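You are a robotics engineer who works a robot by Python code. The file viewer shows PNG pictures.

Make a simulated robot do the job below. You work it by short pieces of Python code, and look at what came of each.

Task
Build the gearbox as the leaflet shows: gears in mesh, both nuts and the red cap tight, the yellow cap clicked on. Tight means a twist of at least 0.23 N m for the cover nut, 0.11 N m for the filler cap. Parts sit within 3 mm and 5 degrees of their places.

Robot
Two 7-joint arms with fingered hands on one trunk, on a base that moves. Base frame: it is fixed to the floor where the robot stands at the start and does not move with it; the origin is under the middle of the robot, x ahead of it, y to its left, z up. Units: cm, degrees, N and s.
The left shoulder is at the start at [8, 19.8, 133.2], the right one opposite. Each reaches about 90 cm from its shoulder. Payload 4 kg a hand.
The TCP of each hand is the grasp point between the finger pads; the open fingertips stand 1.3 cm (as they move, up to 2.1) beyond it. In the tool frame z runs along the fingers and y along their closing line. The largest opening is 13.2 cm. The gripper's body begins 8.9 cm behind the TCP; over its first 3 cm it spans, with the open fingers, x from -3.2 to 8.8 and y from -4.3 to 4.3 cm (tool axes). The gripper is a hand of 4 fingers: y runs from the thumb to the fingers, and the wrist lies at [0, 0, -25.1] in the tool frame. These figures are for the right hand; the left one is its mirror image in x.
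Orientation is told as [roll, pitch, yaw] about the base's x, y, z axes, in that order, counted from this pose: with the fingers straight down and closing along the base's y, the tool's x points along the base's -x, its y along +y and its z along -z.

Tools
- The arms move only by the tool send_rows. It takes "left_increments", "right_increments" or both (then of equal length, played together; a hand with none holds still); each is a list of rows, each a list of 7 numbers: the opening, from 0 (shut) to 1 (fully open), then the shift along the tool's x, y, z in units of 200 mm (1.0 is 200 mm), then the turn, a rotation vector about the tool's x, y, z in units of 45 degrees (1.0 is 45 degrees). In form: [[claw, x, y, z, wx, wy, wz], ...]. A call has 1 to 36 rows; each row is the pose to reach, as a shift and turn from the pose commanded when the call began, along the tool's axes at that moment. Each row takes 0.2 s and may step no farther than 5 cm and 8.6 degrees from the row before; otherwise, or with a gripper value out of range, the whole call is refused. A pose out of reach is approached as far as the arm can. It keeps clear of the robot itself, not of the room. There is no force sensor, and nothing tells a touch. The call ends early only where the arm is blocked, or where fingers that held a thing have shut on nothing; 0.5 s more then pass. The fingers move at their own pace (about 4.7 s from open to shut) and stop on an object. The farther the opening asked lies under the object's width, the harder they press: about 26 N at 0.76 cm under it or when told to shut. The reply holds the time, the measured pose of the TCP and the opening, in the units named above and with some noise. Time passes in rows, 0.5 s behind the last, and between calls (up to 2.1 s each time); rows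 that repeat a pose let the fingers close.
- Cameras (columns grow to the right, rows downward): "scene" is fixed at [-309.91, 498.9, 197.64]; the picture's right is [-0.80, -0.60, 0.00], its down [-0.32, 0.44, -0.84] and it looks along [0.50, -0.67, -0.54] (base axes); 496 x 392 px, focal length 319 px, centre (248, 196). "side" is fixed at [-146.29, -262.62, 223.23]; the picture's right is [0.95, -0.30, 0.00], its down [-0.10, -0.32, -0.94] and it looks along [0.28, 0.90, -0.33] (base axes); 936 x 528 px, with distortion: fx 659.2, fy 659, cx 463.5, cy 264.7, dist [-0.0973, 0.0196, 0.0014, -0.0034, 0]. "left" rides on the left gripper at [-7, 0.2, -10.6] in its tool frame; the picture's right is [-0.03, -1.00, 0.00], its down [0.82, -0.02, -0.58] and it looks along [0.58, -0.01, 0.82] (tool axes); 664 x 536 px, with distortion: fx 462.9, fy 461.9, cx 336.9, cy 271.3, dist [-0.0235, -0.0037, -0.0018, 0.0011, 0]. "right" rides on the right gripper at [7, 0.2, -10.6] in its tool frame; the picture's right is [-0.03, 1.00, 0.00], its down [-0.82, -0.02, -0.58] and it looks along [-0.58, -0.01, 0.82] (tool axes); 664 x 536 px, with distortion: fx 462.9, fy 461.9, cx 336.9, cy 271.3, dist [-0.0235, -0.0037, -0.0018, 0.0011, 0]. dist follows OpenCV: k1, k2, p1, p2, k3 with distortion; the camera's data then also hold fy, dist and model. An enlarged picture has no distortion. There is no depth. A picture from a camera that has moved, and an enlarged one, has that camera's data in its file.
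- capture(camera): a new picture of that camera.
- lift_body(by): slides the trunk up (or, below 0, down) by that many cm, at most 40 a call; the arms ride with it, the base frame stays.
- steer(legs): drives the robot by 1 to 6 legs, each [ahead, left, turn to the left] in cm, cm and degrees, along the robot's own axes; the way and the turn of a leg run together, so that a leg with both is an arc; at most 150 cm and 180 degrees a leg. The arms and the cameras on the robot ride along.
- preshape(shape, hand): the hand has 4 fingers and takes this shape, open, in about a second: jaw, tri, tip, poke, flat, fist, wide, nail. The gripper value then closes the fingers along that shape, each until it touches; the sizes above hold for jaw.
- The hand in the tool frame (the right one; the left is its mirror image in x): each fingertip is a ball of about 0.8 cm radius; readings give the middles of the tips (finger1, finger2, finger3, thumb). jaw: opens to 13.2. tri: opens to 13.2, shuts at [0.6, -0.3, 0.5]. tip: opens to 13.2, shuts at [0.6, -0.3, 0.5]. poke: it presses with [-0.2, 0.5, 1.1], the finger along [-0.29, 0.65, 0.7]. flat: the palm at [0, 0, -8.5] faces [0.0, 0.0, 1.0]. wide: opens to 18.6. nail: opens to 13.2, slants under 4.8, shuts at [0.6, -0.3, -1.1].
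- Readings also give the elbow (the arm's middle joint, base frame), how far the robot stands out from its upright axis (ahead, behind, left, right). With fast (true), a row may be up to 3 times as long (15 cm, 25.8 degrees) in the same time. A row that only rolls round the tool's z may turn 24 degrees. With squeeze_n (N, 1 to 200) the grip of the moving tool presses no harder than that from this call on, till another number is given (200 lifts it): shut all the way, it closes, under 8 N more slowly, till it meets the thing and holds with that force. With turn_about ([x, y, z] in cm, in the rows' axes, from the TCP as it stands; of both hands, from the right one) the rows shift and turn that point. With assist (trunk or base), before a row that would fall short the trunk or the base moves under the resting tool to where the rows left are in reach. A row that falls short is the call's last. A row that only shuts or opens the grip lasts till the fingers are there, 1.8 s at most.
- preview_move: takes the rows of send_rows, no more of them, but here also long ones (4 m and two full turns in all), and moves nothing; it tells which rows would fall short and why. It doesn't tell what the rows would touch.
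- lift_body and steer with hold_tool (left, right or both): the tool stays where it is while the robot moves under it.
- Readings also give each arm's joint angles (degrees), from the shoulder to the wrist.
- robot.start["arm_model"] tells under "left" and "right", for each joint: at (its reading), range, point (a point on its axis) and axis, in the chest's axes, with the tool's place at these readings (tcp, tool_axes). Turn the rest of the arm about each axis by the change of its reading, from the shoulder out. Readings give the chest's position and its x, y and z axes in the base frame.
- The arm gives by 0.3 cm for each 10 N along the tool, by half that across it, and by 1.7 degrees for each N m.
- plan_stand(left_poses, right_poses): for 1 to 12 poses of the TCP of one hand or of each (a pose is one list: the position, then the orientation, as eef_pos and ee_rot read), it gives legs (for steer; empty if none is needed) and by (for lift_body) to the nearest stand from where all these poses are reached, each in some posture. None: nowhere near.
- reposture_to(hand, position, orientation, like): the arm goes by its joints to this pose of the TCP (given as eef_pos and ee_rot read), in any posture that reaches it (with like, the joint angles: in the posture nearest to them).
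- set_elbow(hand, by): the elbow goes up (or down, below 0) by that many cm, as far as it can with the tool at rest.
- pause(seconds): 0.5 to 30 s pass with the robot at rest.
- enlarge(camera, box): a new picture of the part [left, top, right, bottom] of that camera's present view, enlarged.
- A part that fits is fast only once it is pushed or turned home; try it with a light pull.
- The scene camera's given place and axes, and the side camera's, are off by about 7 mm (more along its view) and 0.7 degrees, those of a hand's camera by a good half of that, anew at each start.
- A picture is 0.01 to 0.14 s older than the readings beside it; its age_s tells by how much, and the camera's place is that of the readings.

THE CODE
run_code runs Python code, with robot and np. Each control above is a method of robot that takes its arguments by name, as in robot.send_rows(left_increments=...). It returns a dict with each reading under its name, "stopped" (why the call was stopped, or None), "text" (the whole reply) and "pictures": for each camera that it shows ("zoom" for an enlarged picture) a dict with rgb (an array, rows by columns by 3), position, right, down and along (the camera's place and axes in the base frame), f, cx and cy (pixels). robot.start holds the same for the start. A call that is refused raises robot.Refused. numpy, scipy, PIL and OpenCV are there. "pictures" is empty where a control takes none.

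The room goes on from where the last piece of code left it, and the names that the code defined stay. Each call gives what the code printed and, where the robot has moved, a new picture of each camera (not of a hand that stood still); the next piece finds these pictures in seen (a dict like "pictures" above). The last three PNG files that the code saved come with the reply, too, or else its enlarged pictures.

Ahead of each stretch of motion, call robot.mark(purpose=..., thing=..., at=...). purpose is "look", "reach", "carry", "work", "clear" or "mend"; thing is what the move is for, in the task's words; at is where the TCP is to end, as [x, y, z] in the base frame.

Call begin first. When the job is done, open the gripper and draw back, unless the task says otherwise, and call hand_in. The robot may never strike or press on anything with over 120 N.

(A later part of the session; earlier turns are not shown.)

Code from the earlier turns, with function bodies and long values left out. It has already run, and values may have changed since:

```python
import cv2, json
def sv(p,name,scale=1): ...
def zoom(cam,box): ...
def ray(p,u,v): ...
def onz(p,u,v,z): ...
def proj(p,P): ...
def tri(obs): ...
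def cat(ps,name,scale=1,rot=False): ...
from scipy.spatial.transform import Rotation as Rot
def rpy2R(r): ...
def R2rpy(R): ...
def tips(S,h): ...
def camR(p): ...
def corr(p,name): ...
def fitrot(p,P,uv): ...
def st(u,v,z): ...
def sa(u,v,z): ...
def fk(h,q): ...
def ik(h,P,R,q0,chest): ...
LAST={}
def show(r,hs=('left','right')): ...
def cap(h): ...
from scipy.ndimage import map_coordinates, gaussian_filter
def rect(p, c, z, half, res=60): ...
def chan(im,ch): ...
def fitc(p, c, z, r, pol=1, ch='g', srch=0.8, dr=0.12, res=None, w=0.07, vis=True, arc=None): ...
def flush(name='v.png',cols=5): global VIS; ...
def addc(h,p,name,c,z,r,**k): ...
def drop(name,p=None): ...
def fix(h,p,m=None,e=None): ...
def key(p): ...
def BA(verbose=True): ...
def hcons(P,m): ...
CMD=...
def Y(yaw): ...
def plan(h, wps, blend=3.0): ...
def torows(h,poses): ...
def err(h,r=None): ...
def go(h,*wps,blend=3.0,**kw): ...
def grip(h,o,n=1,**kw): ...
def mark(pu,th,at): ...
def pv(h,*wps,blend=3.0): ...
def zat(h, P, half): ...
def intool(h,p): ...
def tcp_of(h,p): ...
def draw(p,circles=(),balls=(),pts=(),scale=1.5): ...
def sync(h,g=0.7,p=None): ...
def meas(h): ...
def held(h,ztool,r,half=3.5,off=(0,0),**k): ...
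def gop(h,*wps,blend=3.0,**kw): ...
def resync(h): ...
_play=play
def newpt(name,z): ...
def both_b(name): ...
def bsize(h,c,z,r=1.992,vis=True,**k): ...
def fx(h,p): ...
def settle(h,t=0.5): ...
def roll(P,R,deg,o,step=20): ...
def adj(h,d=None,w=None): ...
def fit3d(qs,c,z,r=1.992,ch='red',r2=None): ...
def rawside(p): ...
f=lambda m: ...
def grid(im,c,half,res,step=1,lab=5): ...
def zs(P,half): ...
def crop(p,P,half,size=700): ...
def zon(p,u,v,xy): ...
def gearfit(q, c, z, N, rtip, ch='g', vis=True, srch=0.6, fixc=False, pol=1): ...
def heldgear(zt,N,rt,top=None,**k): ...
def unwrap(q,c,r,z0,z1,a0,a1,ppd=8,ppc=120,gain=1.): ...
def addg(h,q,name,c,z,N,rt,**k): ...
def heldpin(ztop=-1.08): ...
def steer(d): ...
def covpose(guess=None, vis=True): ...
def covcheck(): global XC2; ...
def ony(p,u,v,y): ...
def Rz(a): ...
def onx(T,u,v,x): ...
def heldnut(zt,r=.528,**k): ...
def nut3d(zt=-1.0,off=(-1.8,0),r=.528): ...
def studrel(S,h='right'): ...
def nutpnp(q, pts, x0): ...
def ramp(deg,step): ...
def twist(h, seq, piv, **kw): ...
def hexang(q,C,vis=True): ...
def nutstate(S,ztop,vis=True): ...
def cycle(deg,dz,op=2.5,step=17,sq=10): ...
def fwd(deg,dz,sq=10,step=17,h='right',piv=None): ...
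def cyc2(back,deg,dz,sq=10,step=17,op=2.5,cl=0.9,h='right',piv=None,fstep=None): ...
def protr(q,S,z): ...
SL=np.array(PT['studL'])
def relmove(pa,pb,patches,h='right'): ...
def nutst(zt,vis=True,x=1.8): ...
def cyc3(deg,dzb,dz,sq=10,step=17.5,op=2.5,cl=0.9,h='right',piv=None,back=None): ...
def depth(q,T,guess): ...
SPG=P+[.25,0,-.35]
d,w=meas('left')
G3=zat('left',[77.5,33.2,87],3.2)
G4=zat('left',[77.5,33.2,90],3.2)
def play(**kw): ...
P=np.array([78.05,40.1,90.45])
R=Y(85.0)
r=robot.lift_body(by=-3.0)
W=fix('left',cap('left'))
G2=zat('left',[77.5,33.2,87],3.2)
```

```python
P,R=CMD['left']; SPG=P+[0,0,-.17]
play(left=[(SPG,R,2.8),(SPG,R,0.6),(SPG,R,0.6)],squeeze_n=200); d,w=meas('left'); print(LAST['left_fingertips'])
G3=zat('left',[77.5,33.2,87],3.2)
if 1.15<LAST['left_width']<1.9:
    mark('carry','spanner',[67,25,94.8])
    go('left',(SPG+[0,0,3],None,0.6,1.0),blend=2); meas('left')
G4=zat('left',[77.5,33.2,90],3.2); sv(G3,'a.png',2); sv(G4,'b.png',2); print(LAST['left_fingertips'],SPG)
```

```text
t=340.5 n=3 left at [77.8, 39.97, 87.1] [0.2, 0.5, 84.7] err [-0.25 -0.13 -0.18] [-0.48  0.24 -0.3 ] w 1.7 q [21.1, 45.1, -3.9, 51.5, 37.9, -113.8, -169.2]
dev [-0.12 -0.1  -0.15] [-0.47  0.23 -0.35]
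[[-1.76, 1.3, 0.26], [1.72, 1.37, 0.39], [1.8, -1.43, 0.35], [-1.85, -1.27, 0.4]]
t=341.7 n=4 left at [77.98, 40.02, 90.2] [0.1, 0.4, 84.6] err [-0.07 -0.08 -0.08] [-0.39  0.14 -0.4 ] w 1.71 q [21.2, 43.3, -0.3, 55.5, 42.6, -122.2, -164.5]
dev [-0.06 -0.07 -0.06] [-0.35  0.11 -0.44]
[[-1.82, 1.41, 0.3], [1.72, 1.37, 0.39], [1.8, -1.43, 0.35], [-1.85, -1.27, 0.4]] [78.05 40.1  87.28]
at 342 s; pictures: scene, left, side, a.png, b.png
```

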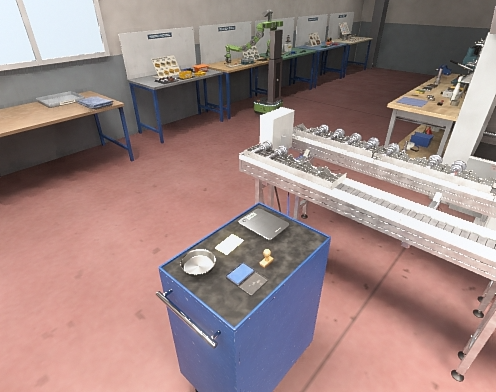

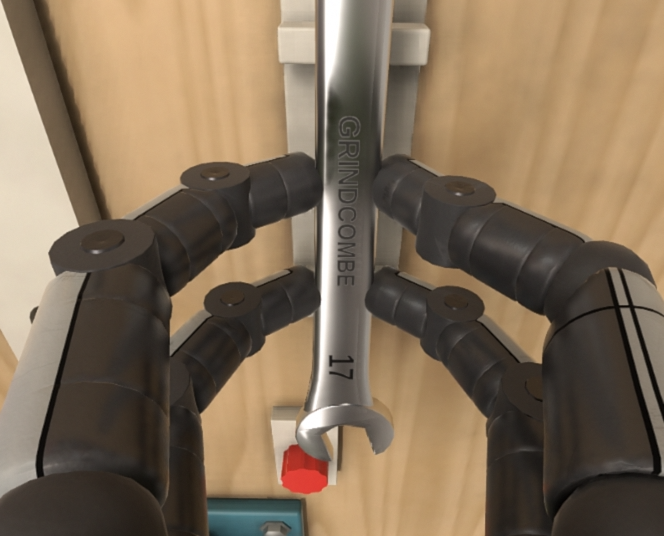

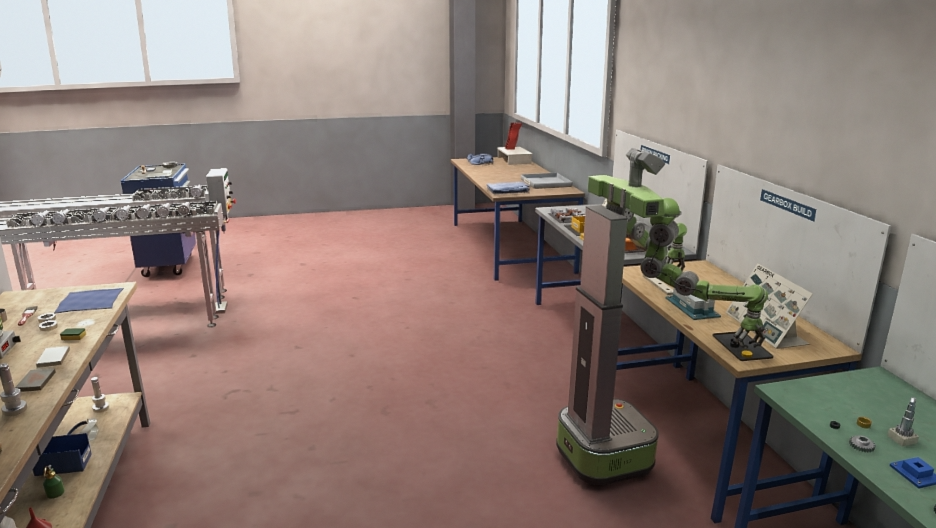

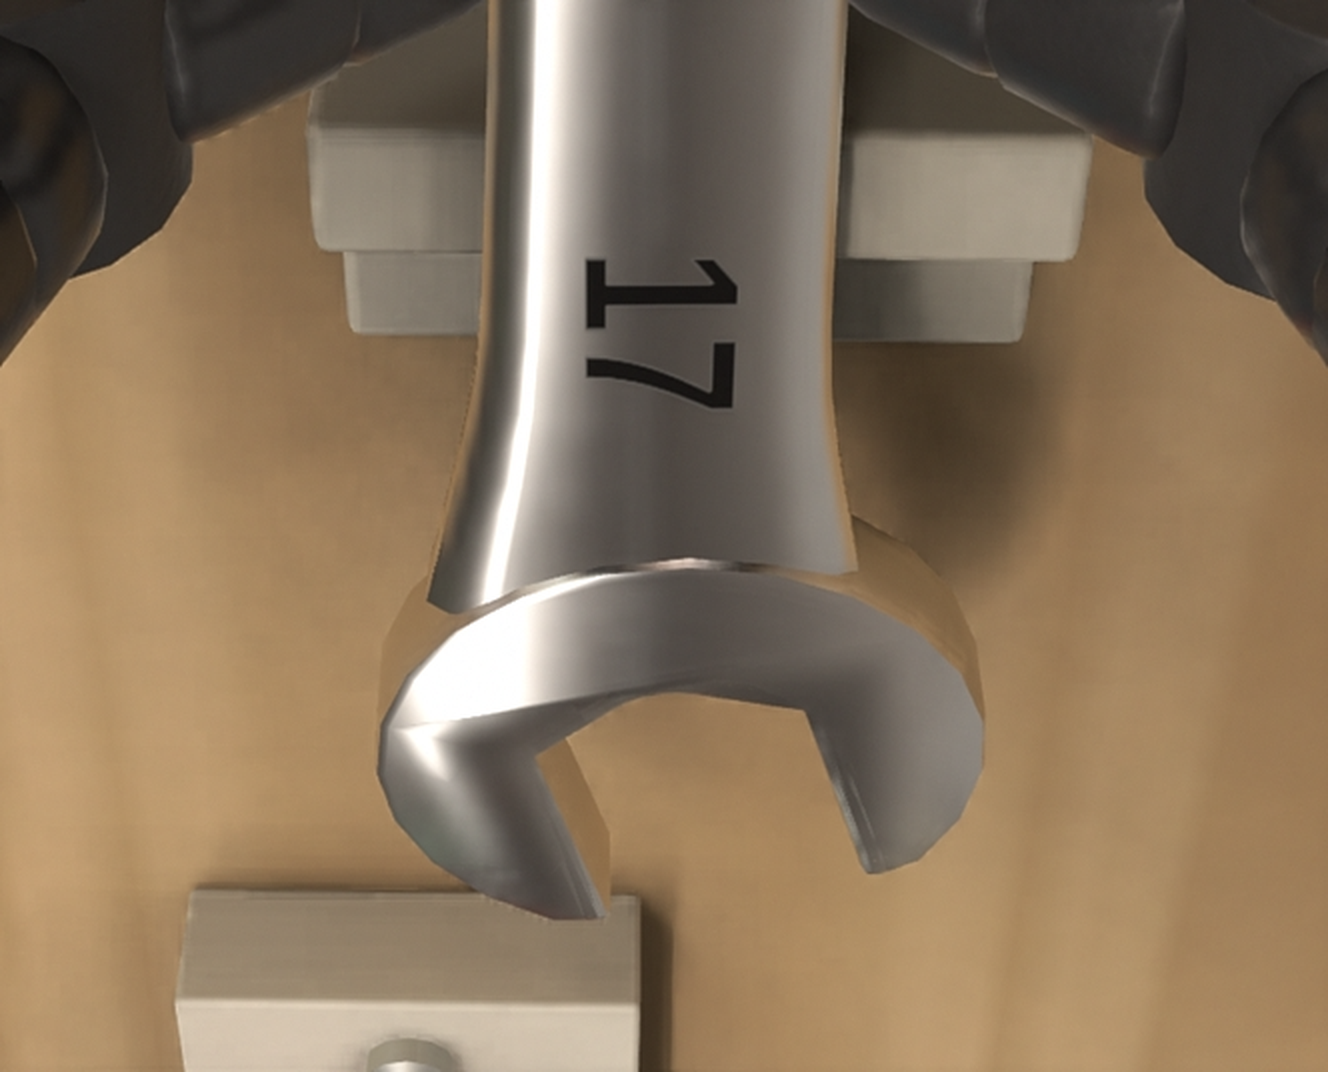

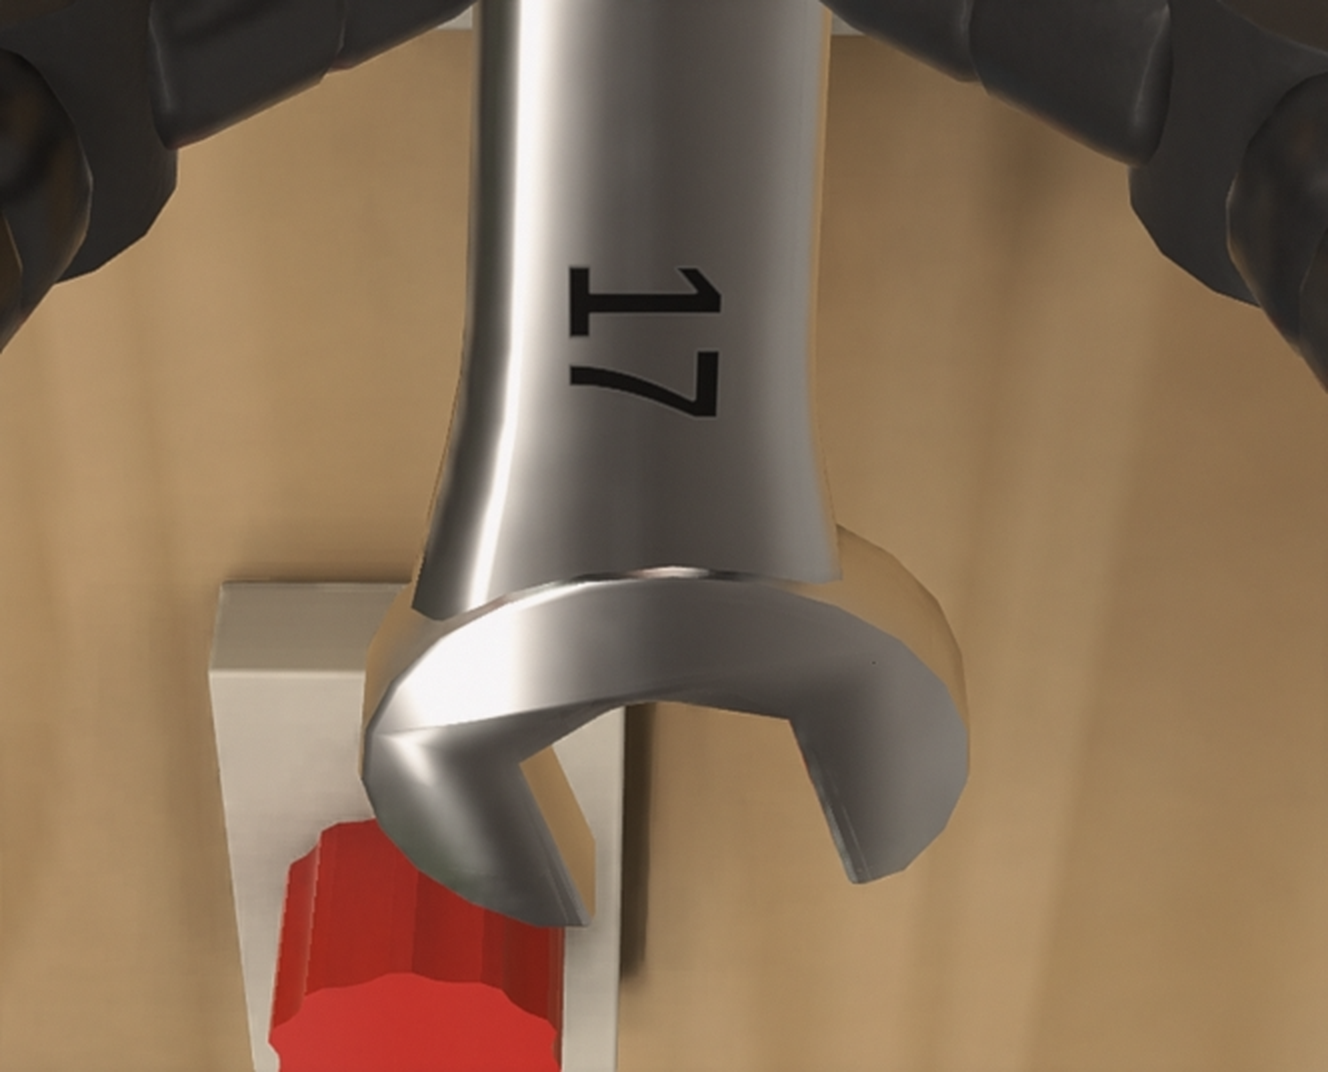

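```python
P_,R_=tcp_of('left',G3)
print([onz(G3,u/2,v/2,z)-X for u,v,z,X in [(318,247,86.75,[75.54,35.55,86.75]),(1079,260,86.75,[79.86,35.17,86.75]),(1023,341,85.57,[79.68,33.19,85.57])]],P_)
J3=np.array([R_.T@(onz(G3,u/2,v/2,87.4)-P_) for u,v in [(537,755),(806,710),(603,917),(868,873)]]); print(J3)
P_,R_=tcp_of('left',G4); J=[]
for (u,v),j in zip([(520,764),(790,719),(586,926),(852,882)],J3):
    o,d=ray(G4,u/2,v/2); o=R_.T@(o-P_); d=R_.T@d; J.append(o+d*(j[2]-o[2])/d[2])
J=np.array(J); print(J, np.linalg.norm(J[0]-J[1]),np.linalg.norm(J[2]-J[3]))
dj=(J[2]+J[3]-J[0]-J[1]); dj[2]=0; dj/=np.linalg.norm(dj); print(dj,np.degrees(np.arctan2(dj[1],dj[0])),np.linalg.norm(J[2]-J[0]))
o,d=ray(G4,595/2,845/2); o=R_.T@(o-P_); d=R_.T@d; print('tip bottom',o+d*(J[2][0]-o[0])/d[0])
o,d=ray(G4,640/2,702/2); o=R_.T@(o-P_); d=R_.T@d; th=o+d*(J[0][2]-o[2])/d[2]; print('throat',th,(th-(J[0]+J[1])/2)@dj)
JC=(J[0]+J[1])/2+dj*.55; print('jaw centre',JC)
```

```text
[array([0.12, 0.01, 0.  ]), array([ 0.11, -0.01,  0.  ]), array([0.12, 0.01, 0.  ])] [78.06 40.04 87.16]
[[ 8.49  0.69 -0.17]
 [ 7.99 -0.97 -0.18]
 [10.27  0.24 -0.15]
 [ 9.72 -1.48 -0.16]]
[[ 8.52  0.72 -0.17]
 [ 8.02 -0.95 -0.18]
 [10.3   0.27 -0.15]
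 [ 9.75 -1.46 -0.16]] 1.7433500308963161 1.8180008851217848
[ 0.97 -0.26  0.  ] -15.172154006155404 1.8370838027549032
tip bottom [10.3   0.22  0.45]
throat [ 7.88 -0.02 -0.17] -0.40195676518503787
jaw centre [ 8.8  -0.26 -0.17]
at 342 s; pictures: none, as the robot has not moved
```

```python
JC=(J[0]+J[1])/2+dj*.72; JC[2]=0
def sppose(S,yaw,back,z=94.52):
    p=np.array(S,float)-Y(yaw)@(JC+dj*back); p[2]=z; return p
yw=134.8; P=CMD['left'][0]
mark('carry','spanner',sppose(SL,yw,0))
gop('left',(P+[-2,-2,4],90,0.6,2.5),(sppose(SL,yw,6.5,95.0),yw-3,0.6,3.2),(sppose(SL,yw,2.2),yw,0.6,1.5)); meas('left')
def spview(S):
    p=cap('left'); P_,R_=tcp_of('left',p); q=zat('left',(P_+R_@JC+np.array(S))/2,2.4); return q
q=spview(SL); sv(q,'a.png',2)
```

```text
t=345.2 n=15 left at [56.84, 22.02, 94.73] [0.5, -0.2, 134.4] err [-0.12  0.02  0.21] [-0.21  0.5  -0.4 ] w 1.71 q [4.4, -32.0, 62.0, 85.5, 67.8, -156.7, -72.4]
dev [-0.1   0.08  0.28] [-0.21  0.47 -0.37]
at 345 s; pictures: scene, left, side, a.png
```

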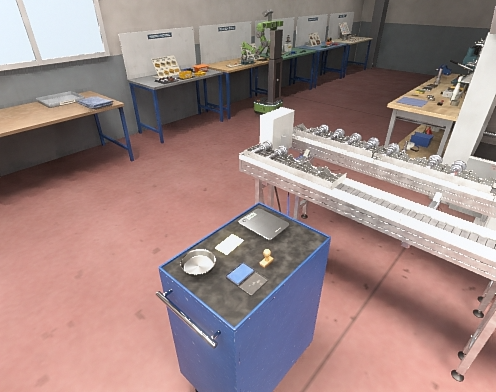

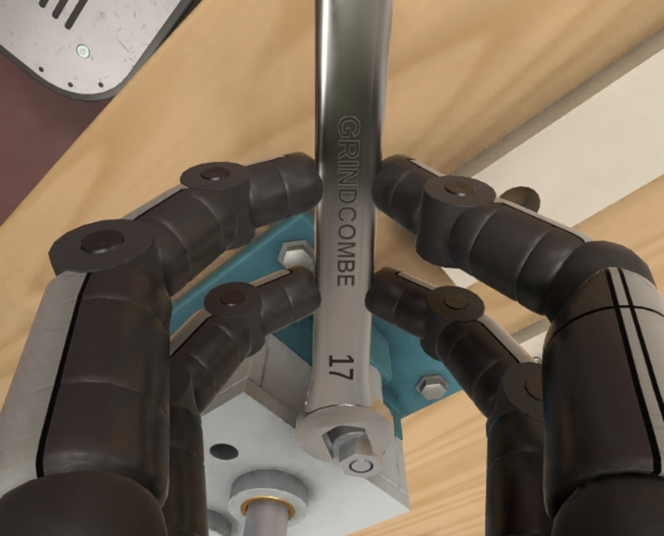

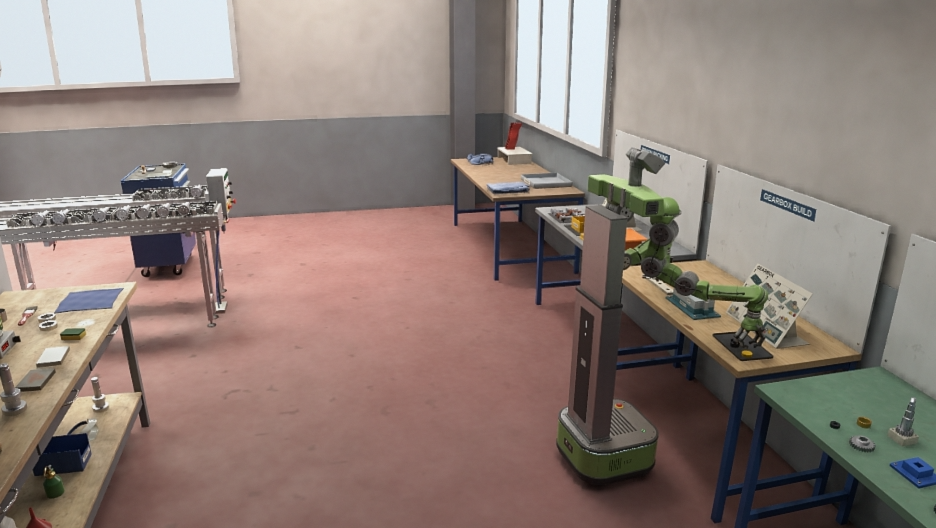

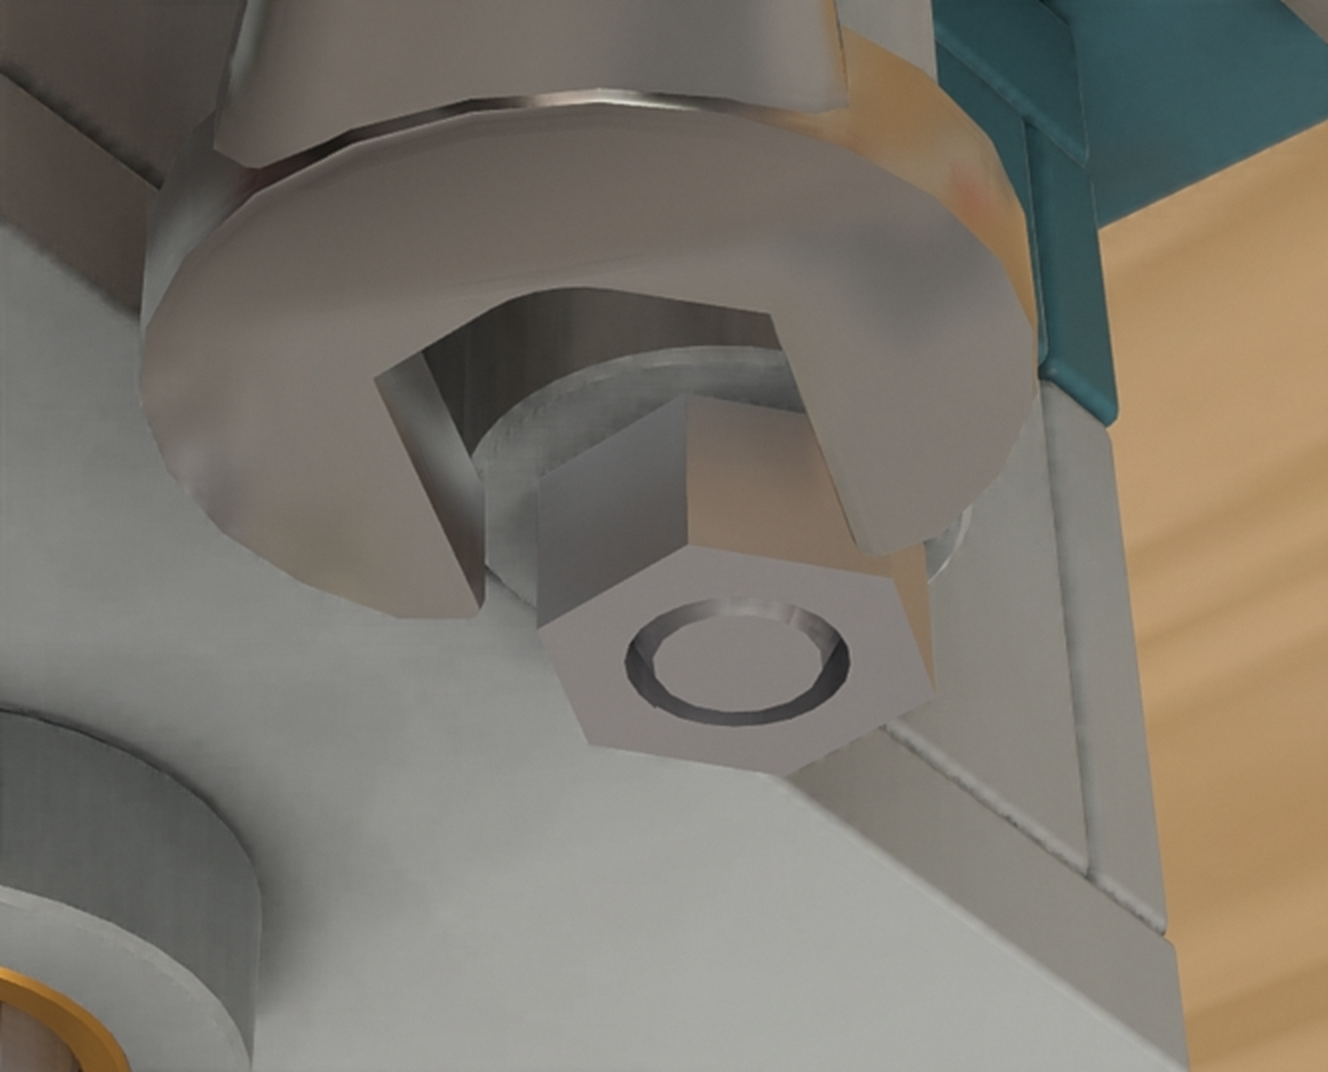

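```python
def toolray(q,u,v,z,h='left'):
    P_,R_=tcp_of(h,q); o,d=ray(q,u,v); o=R_.T@(o-P_); d=R_.T@d; return o+d*(z-o[2])/d[2]
def sprel(q,jaw,nut,sc=2):
    P_,R_=tcp_of('left',q); Jx=np.array([toolray(q,u/sc,v/sc,-.17) for u,v in jaw]); print('jaw',Jx-J)
    z=94.54; V=np.array([onz(q,u/sc,v/sc,z) for u,v in nut]); c=V.mean(0); rr=np.linalg.norm(V-c,axis=1); print('r',rr,rr.mean(),'by z',R_.T@(c-P_))
    V=q['position']+(V-q['position'])*.9815/rr.mean(); T=(V-P_)@R_; c=T.mean(0); an=np.degrees(np.angle(np.exp(6j*np.arctan2(T[:,1]-c[1],T[:,0]-c[0])).sum()))/6
    m=(Jx[0]+Jx[1])/2; nj=np.array([-dj[1],dj[0],0]); print('nut tool',c,'angle %.1f'%an,'along %.2f across %.3f'%((c-m)@dj,(c-m)@nj)); return c,an
c,an=sprel(q,[(375,380),(772,315),(472,618),(868,555)],[(689,544),(891,578),(936,697),(786,775),(590,744),(538,629)])
```

```text
jaw [[ 0.01 -0.   -0.  ]
 [ 0.03 -0.    0.01]
 [-0.02 -0.   -0.02]
 [ 0.01 -0.02 -0.01]]
r [0.99 0.98 0.99 0.99 0.98 0.99] 0.9887550587325208 by z [11.36 -1.01  0.29]
nut tool [11.23 -1.    0.21] angle -16.1 along 3.07 across -0.080
at 345 s; pictures: none, as the robot has not moved
```

```python
NJ=np.array([-dj[1],dj[0],0]); JM=(J[0]+J[1])/2*[1,1,0]
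def sptarget(c,an,along,zt=0.0):
    # pose that puts the nut (now at c, an in the tool frame) 'along' ahead of the jaw's inner corners
    P,R=CMD['left']; R2=R@Rot.from_rotvec([0,0,np.radians(an+15.2)]).as_matrix(); return P+R@c-R2@(JM+dj*along+[0,0,zt]),R2
c=np.array([11.29,-1.005,.25])
a,R2=sptarget(c,-16.1,2.65); b,_=sptarget(c,-16.1,2.1); e,_=sptarget(c,-16.1,.72)
mark('work','second nut',e)
gop('left',(a,R2,.6,.4),(b,R2,.6,.3),blend=1); meas('left')
q=spview(SL); sv(q,'a.png',2)
```

```text
t=346.9 n=4 left at [57.56, 21.47, 94.41] [0.2, -0.1, 135.6] err [-0.23  0.06  0.14] [-0.07  0.21 -0.1 ] w 1.71 q [3.1, -31.5, 62.5, 83.0, 63.1, -151.2, -74.7]
dev [-0.13  0.06  0.07] [-0.18  0.2  -0.08]
at 347 s; pictures: scene, left, side, a.png
```

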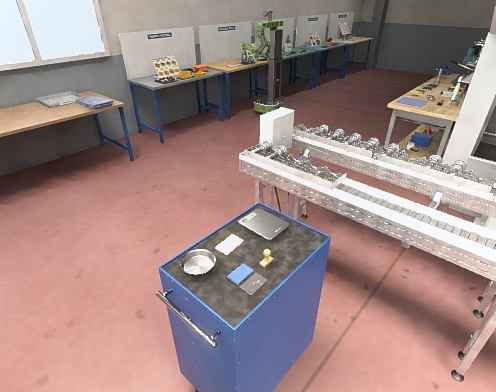

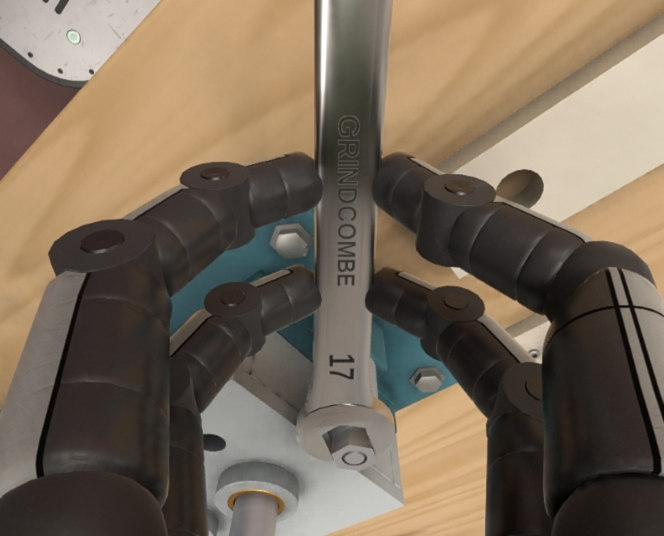

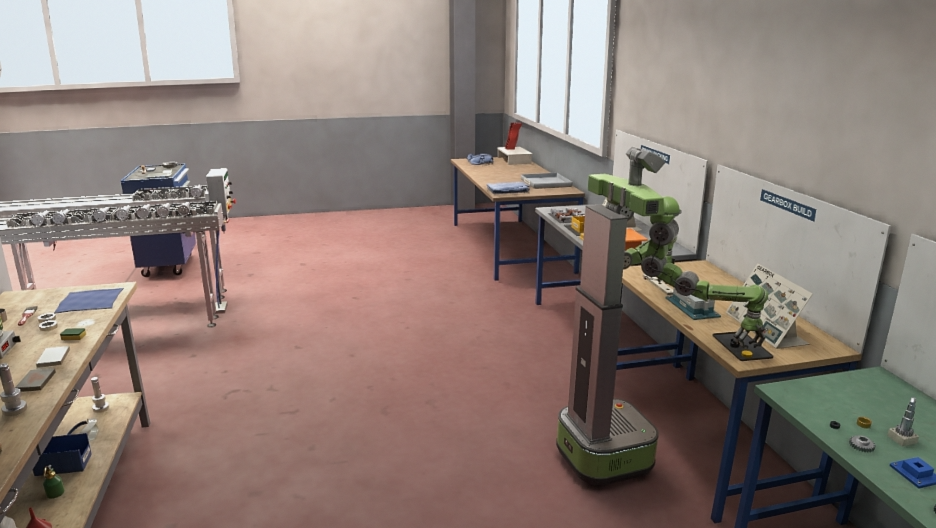

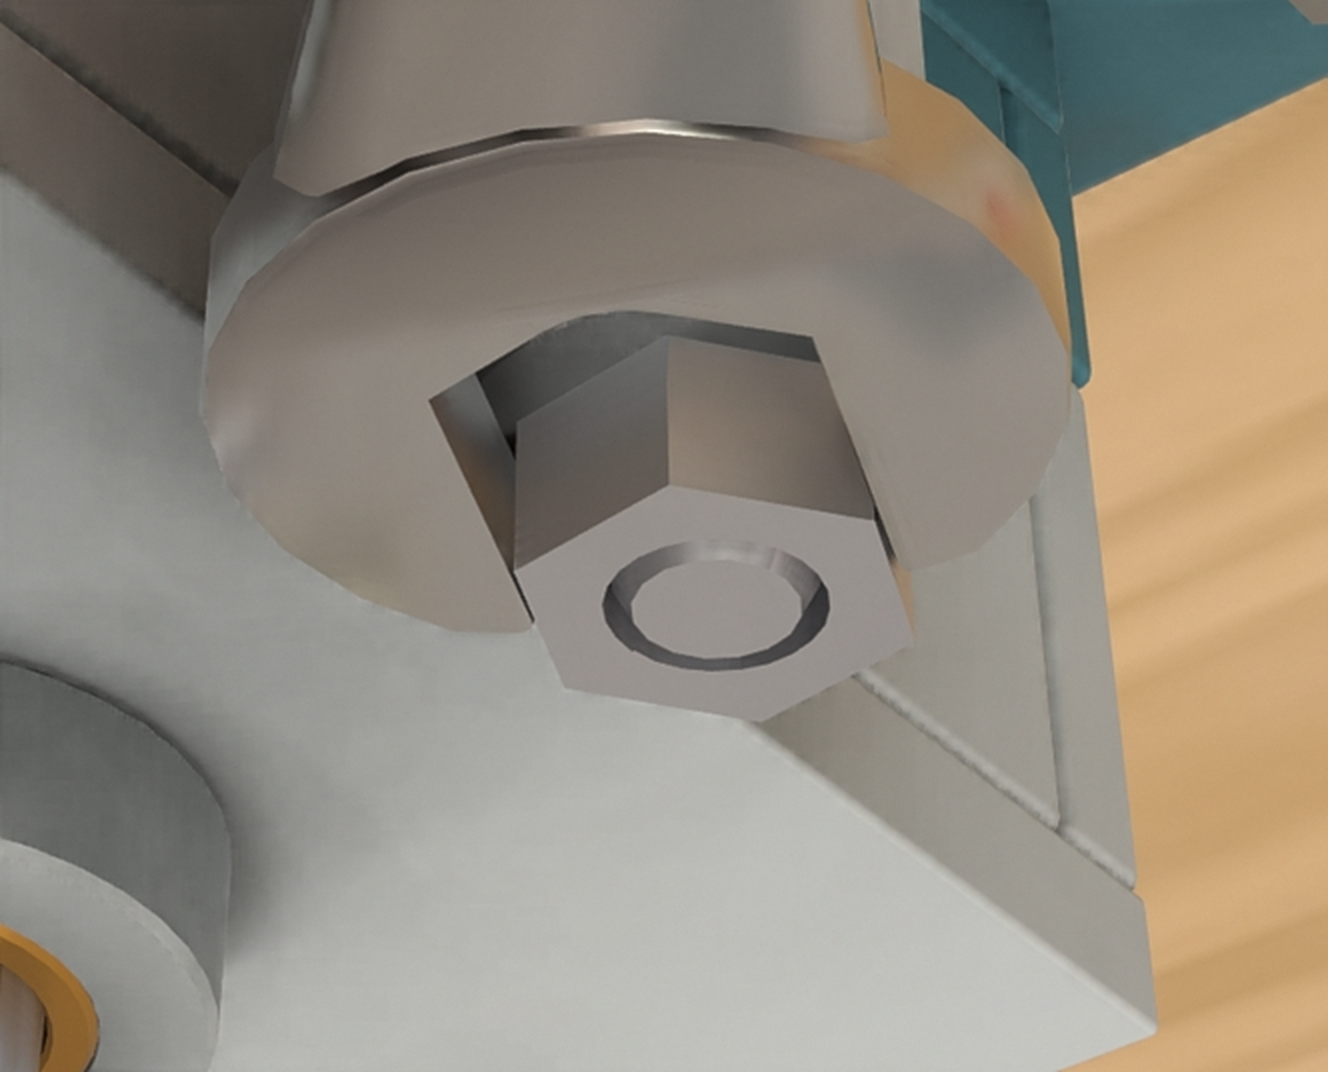

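```python
c,an=sprel(q,[(430,401),(812,337),(524,630),(907,569)],[(671,485),(872,519),(915,641),(763,722),(565,687),(516,572)])
e,R2=sptarget(c,-15.2,.75,zt=max(c[2],-.1)); print(e-CMD['left'][0])
gop('left',(e,R2,.6,.5),blend=1); meas('left')
q=spview(SL); sv(q,'a.png',2); H0=cap('left'); H0z=q; print(LAST['left_fingertips'])
```

```text
jaw [[-0.   -0.03 -0.  ]
 [ 0.01 -0.02  0.01]
 [-0.04 -0.03 -0.02]
 [-0.01 -0.05 -0.01]]
r [0.96 0.96 0.96 0.98 0.96 0.96] 0.9633653092859901 by z [ 9.9  -0.64 -0.27]
nut tool [10.22 -0.66 -0.06] angle -15.3 along 2.02 across 0.009
[ 1.12 -0.61  0.  ]
t=348.0 n=4 left at [58.67, 20.92, 94.38] [0.2, 0.0, 135.5] err [-0.24  0.12  0.11] [-0.14  0.14 -0.2 ] w 1.71 q [2.1, -29.3, 62.4, 80.7, 62.7, -150.8, -74.2]
dev [-0.19  0.14  0.14] [-0.17  0.15 -0.23]
[[-1.82, 1.41, 0.3], [1.72, 1.37, 0.39], [1.8, -1.22, 0.36], [-1.89, -1.3, 0.45]]
at 348 s; pictures: scene, left, side, a.png
```

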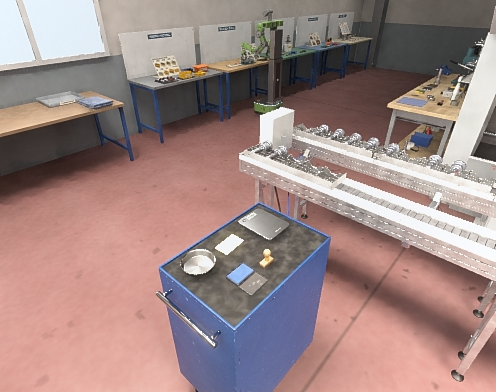

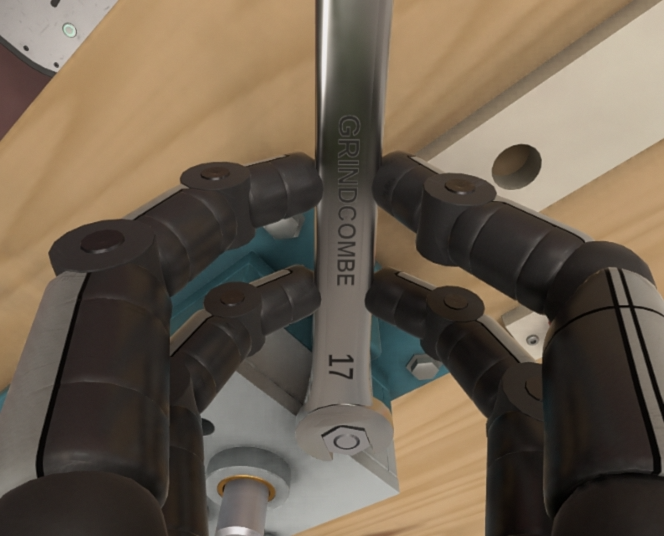

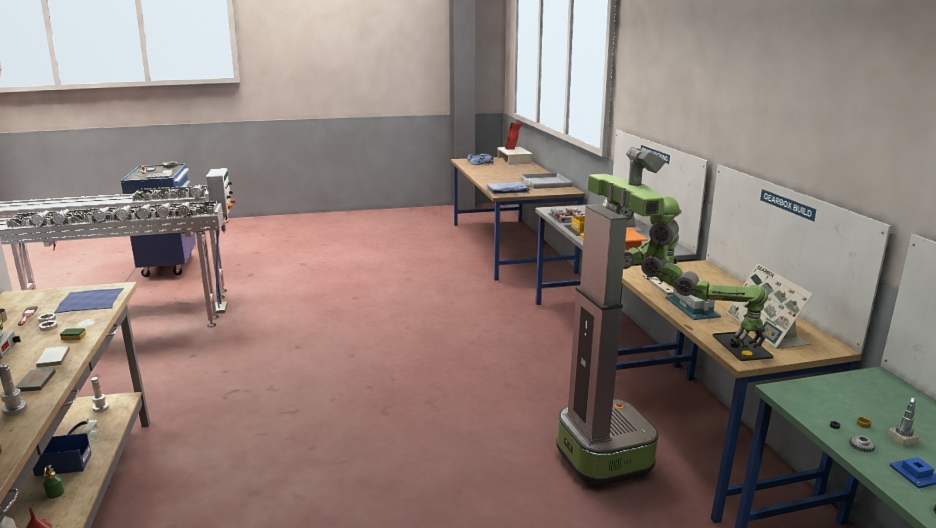

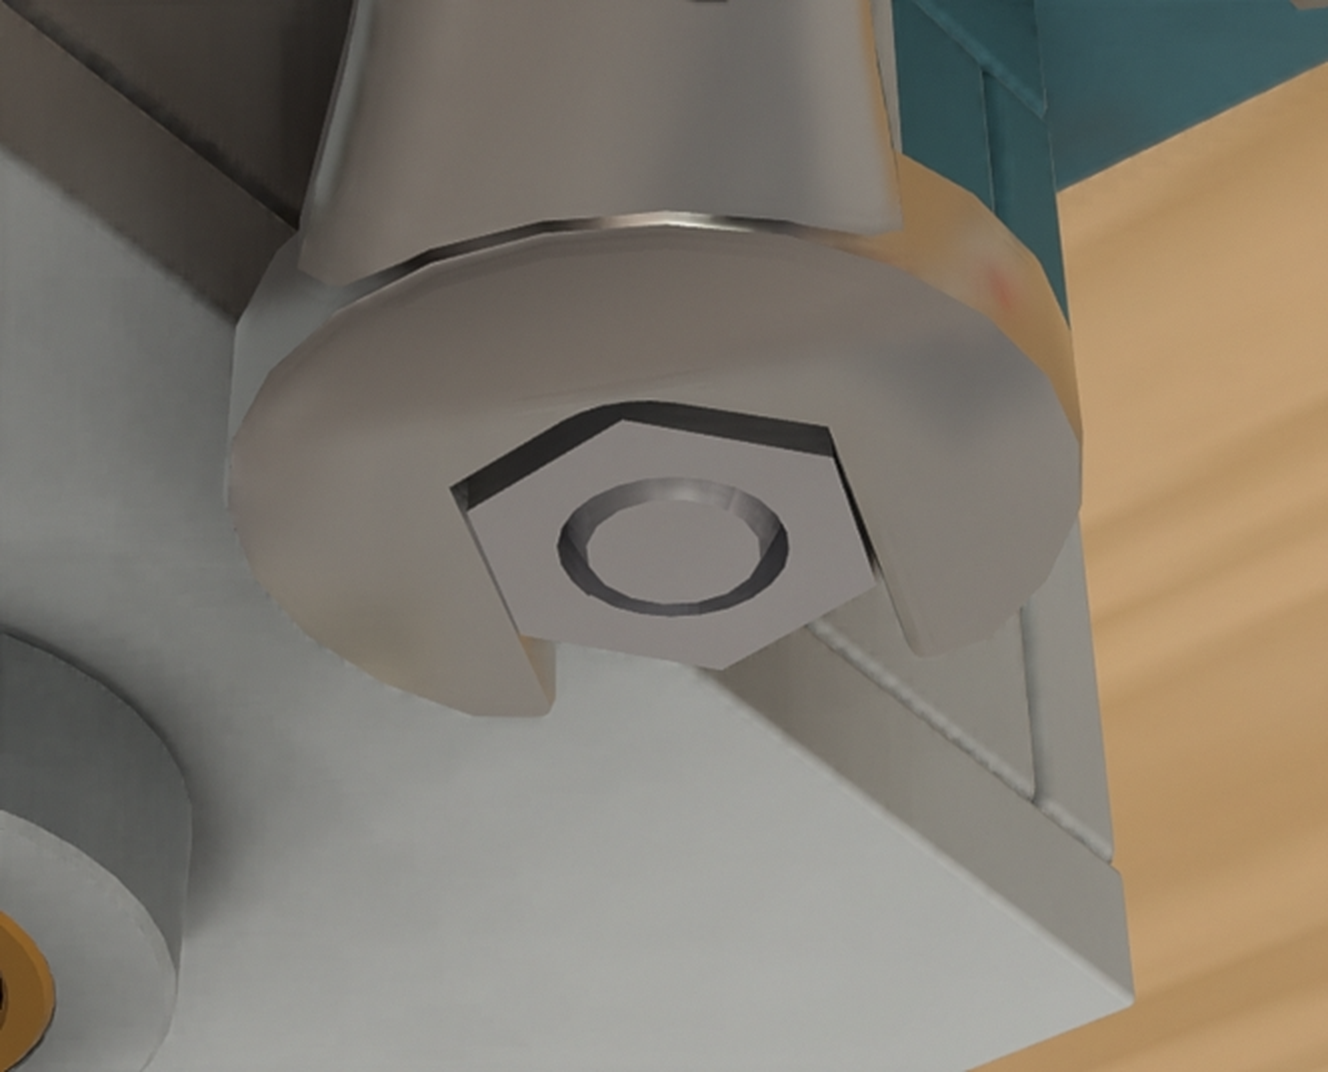

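```python
def hp(p):
    g=cv2.cvtColor(np.asarray(p['rgb']).astype('uint8'),cv2.COLOR_RGB2GRAY).astype('float32'); g=np.log(g+15); g=gaussian_filter(g,1.2); return (g-gaussian_filter(g,(14,0))).astype('float32')
BX=[[287,174,407,271],[281,320,401,417]]
def spsnap(): return [fix('left',zoom('left',b)) for b in BX]
def spload(ref,S,show=True):
    cur=spsnap(); out=[]
    for a,b,(u0,v0,u1,v1) in zip(ref,cur,[(265,60,400,480),(250,170,410,360)]):
        t=hp(a)[v0:v1,u0:u1]; g=hp(b); m=cv2.matchTemplate(g,t,cv2.TM_CCOEFF_NORMED); j=np.unravel_index(m.argmax(),m.shape)
        W=np.array([[1,0,j[1]],[0,1,j[0]]],'float32'); cc,W=cv2.findTransformECC(t,g,W,cv2.MOTION_TRANSLATION,(3,100,1e-6),None,3)
        u,v=(u0+u1)/2,(v0+v1)/2; X=toolray(a,u,v,-.08); out.append((X,toolray(a,u+W[0,2]-u0,v+W[1,2]-v0,-.08)-X,cc))
    (X0,d0,c0),(X1,d1,c1)=out; k=(d1[1]-d0[1])/(X1[0]-X0[0]); s=d0[1]-k*X0[0]
    q=fix('left',zoom('left',[285,390,405,487])); P_,R_=tcp_of('left',q); c=P_+R_@(JC+[0,0,-.04]); C,rr,ql=fitc(q,c,c[2],.528,pol=0,srch=.4,dr=.03,vis=False); a,sc=hexang(q,C,show); yaw=R2rpy(R_)[2]
    print('shift %.4f cm (~%.1f N, ~%.2f Nm) slide %.3f turn in grip %.2f deg | nut tool'%(s,s*136,abs(s)*136*.09,d0[0],np.degrees(k)),R_.T@(C-P_),'angle',a,'lag %.1f'%((a-yaw-195.2+30)%60-30),'yaw %.2f'%yaw,round(c0,2),round(c1,2)); return s,a,q
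REF=spsnap(); spload(REF,SL); cat(REF,'r.png',1)
PS=JM+dj*.75
twist('left',[(.6,1.2,0),(.6,2.4,0)],PS); s,a,q=spload(REF,SL); flush(); sv(q,'a.png',1.5)
```

```text
shift -0.0000 cm (~-0.0 N, ~0.00 Nm) slide -0.000 turn in grip 0.00 deg | nut tool [ 9.12 -0.29 -0.04] angle 31.0 lag 0.4 yaw 135.45 1.0 1.0
t=348.8 n=2 left at [58.92, 21.12, 94.5] [0.1, -0.2, 133.3] err [-0.25  0.05  0.23] [0.08 0.21 0.  ] w 1.71 j7 -76.2 tips [[-1.82, 1.41, 0.3], [1.72, 1.37, 0.39], [1.8, -1.22, 0.36], [-1.89, -1.3, 0.45]]
shift 0.0011 cm (~0.1 N, ~0.01 Nm) slide -0.002 turn in grip -0.09 deg | nut tool [ 9.12 -0.3  -0.04] angle 31.5 lag 3.0 yaw 133.25 1.0 1.0
at 349 s; pictures: scene, side, r.png, v.png, a.png
```

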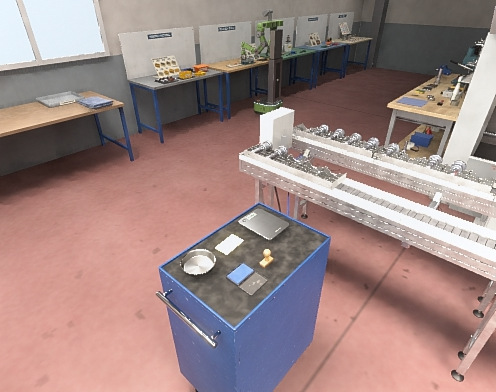

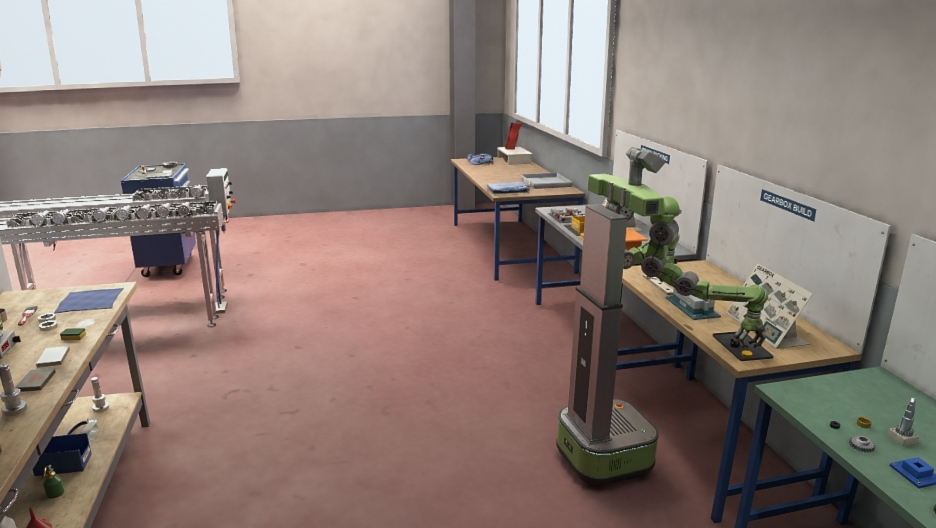

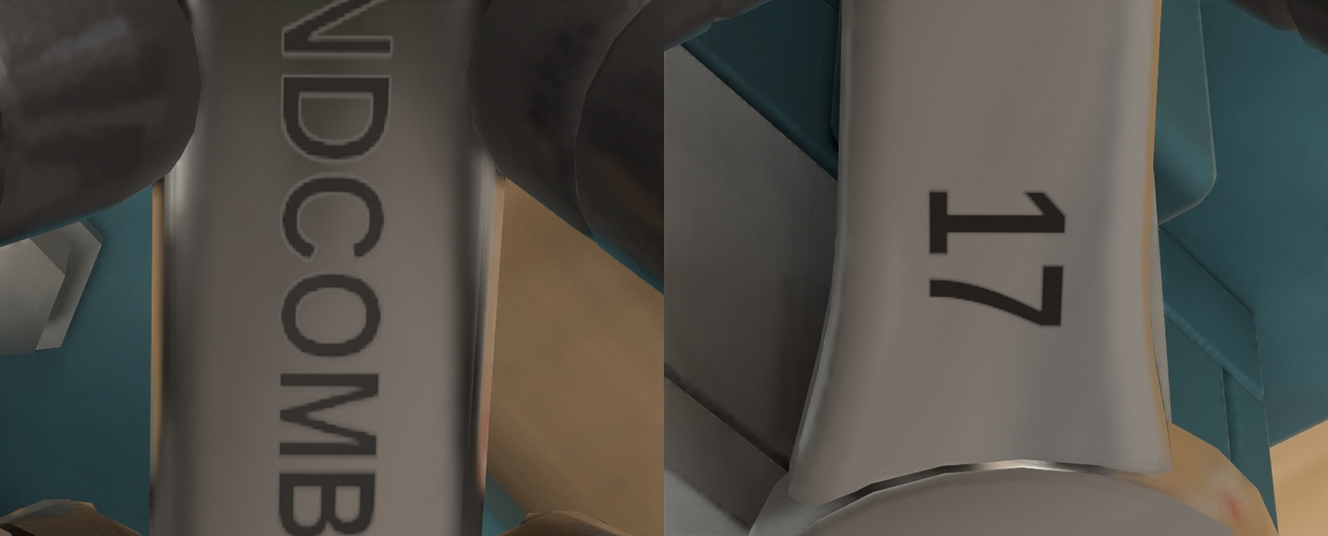

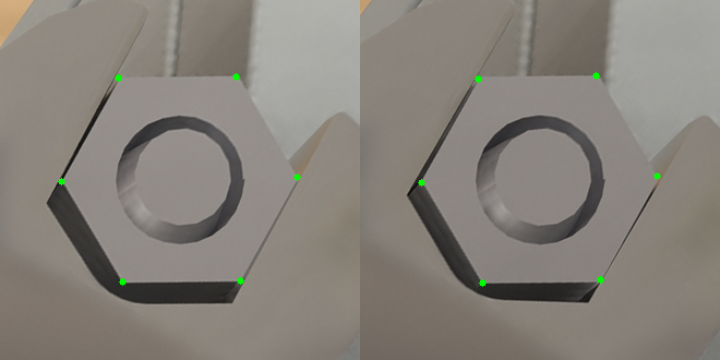

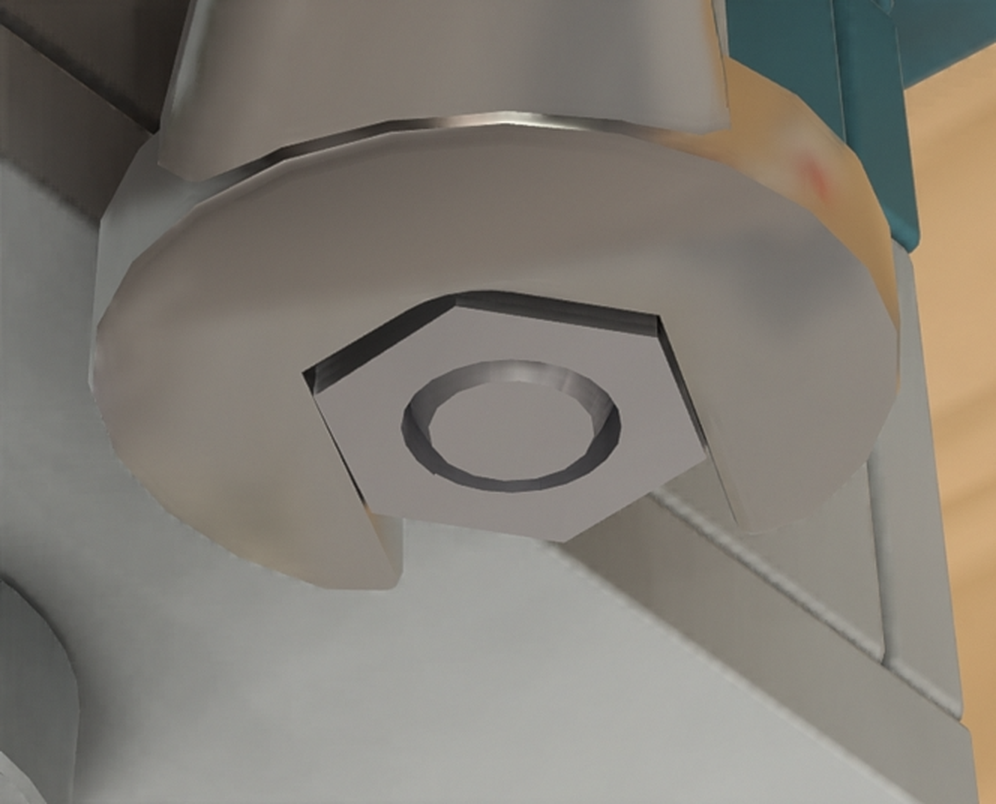

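```python
PS=np.array([9.08,-.3,0]); HH=[(cap('left'),[x.copy() for x in CMD['left']])]
for i in range(4):
    twist('left',[(.6,1.0,0)],PS); s,a,q=spload(REF,SL); HH.append((cap('left'),[x.copy() for x in CMD['left']]))
    if s>.012: break
flush(); sv(q,'a.png',1.5)
```

```text
t=349.3 n=1 left at [59.01, 21.09, 94.5] [0.3, 0.3, 132.2] err [-0.28 -0.09  0.23] [-0.42  0.02 -0.1 ] w 1.71 j7 -77.8 tips [[-1.8, 1.36, 0.42], [1.72, 1.37, 0.39], [1.79, -1.42, 0.44], [-1.89, -1.3, 0.45]]
shift 0.0067 cm (~0.9 N, ~0.08 Nm) slide 0.007 turn in grip -0.14 deg | nut tool [ 9.1  -0.3  -0.04] angle 29.5 lag 2.1 yaw 132.22 1.0 1.0
t=349.7 n=1 left at [59.14, 21.35, 94.34] [0.3, 0.1, 131.2] err [-0.26  0.06  0.07] [-0.27  0.16 -0.1 ] w 1.71 j7 -78.8 tips [[-1.8, 1.36, 0.42], [1.72, 1.37, 0.39], [1.75, -1.34, 0.42], [-1.89, -1.3, 0.45]]
shift 0.0132 cm (~1.8 N, ~0.16 Nm) slide -0.004 turn in grip -0.49 deg | nut tool [ 9.18 -0.35 -0.04] angle 29.5 lag 2.9 yaw 131.35 0.98 1.0
at 350 s; pictures: scene, side, v.png, a.png
```

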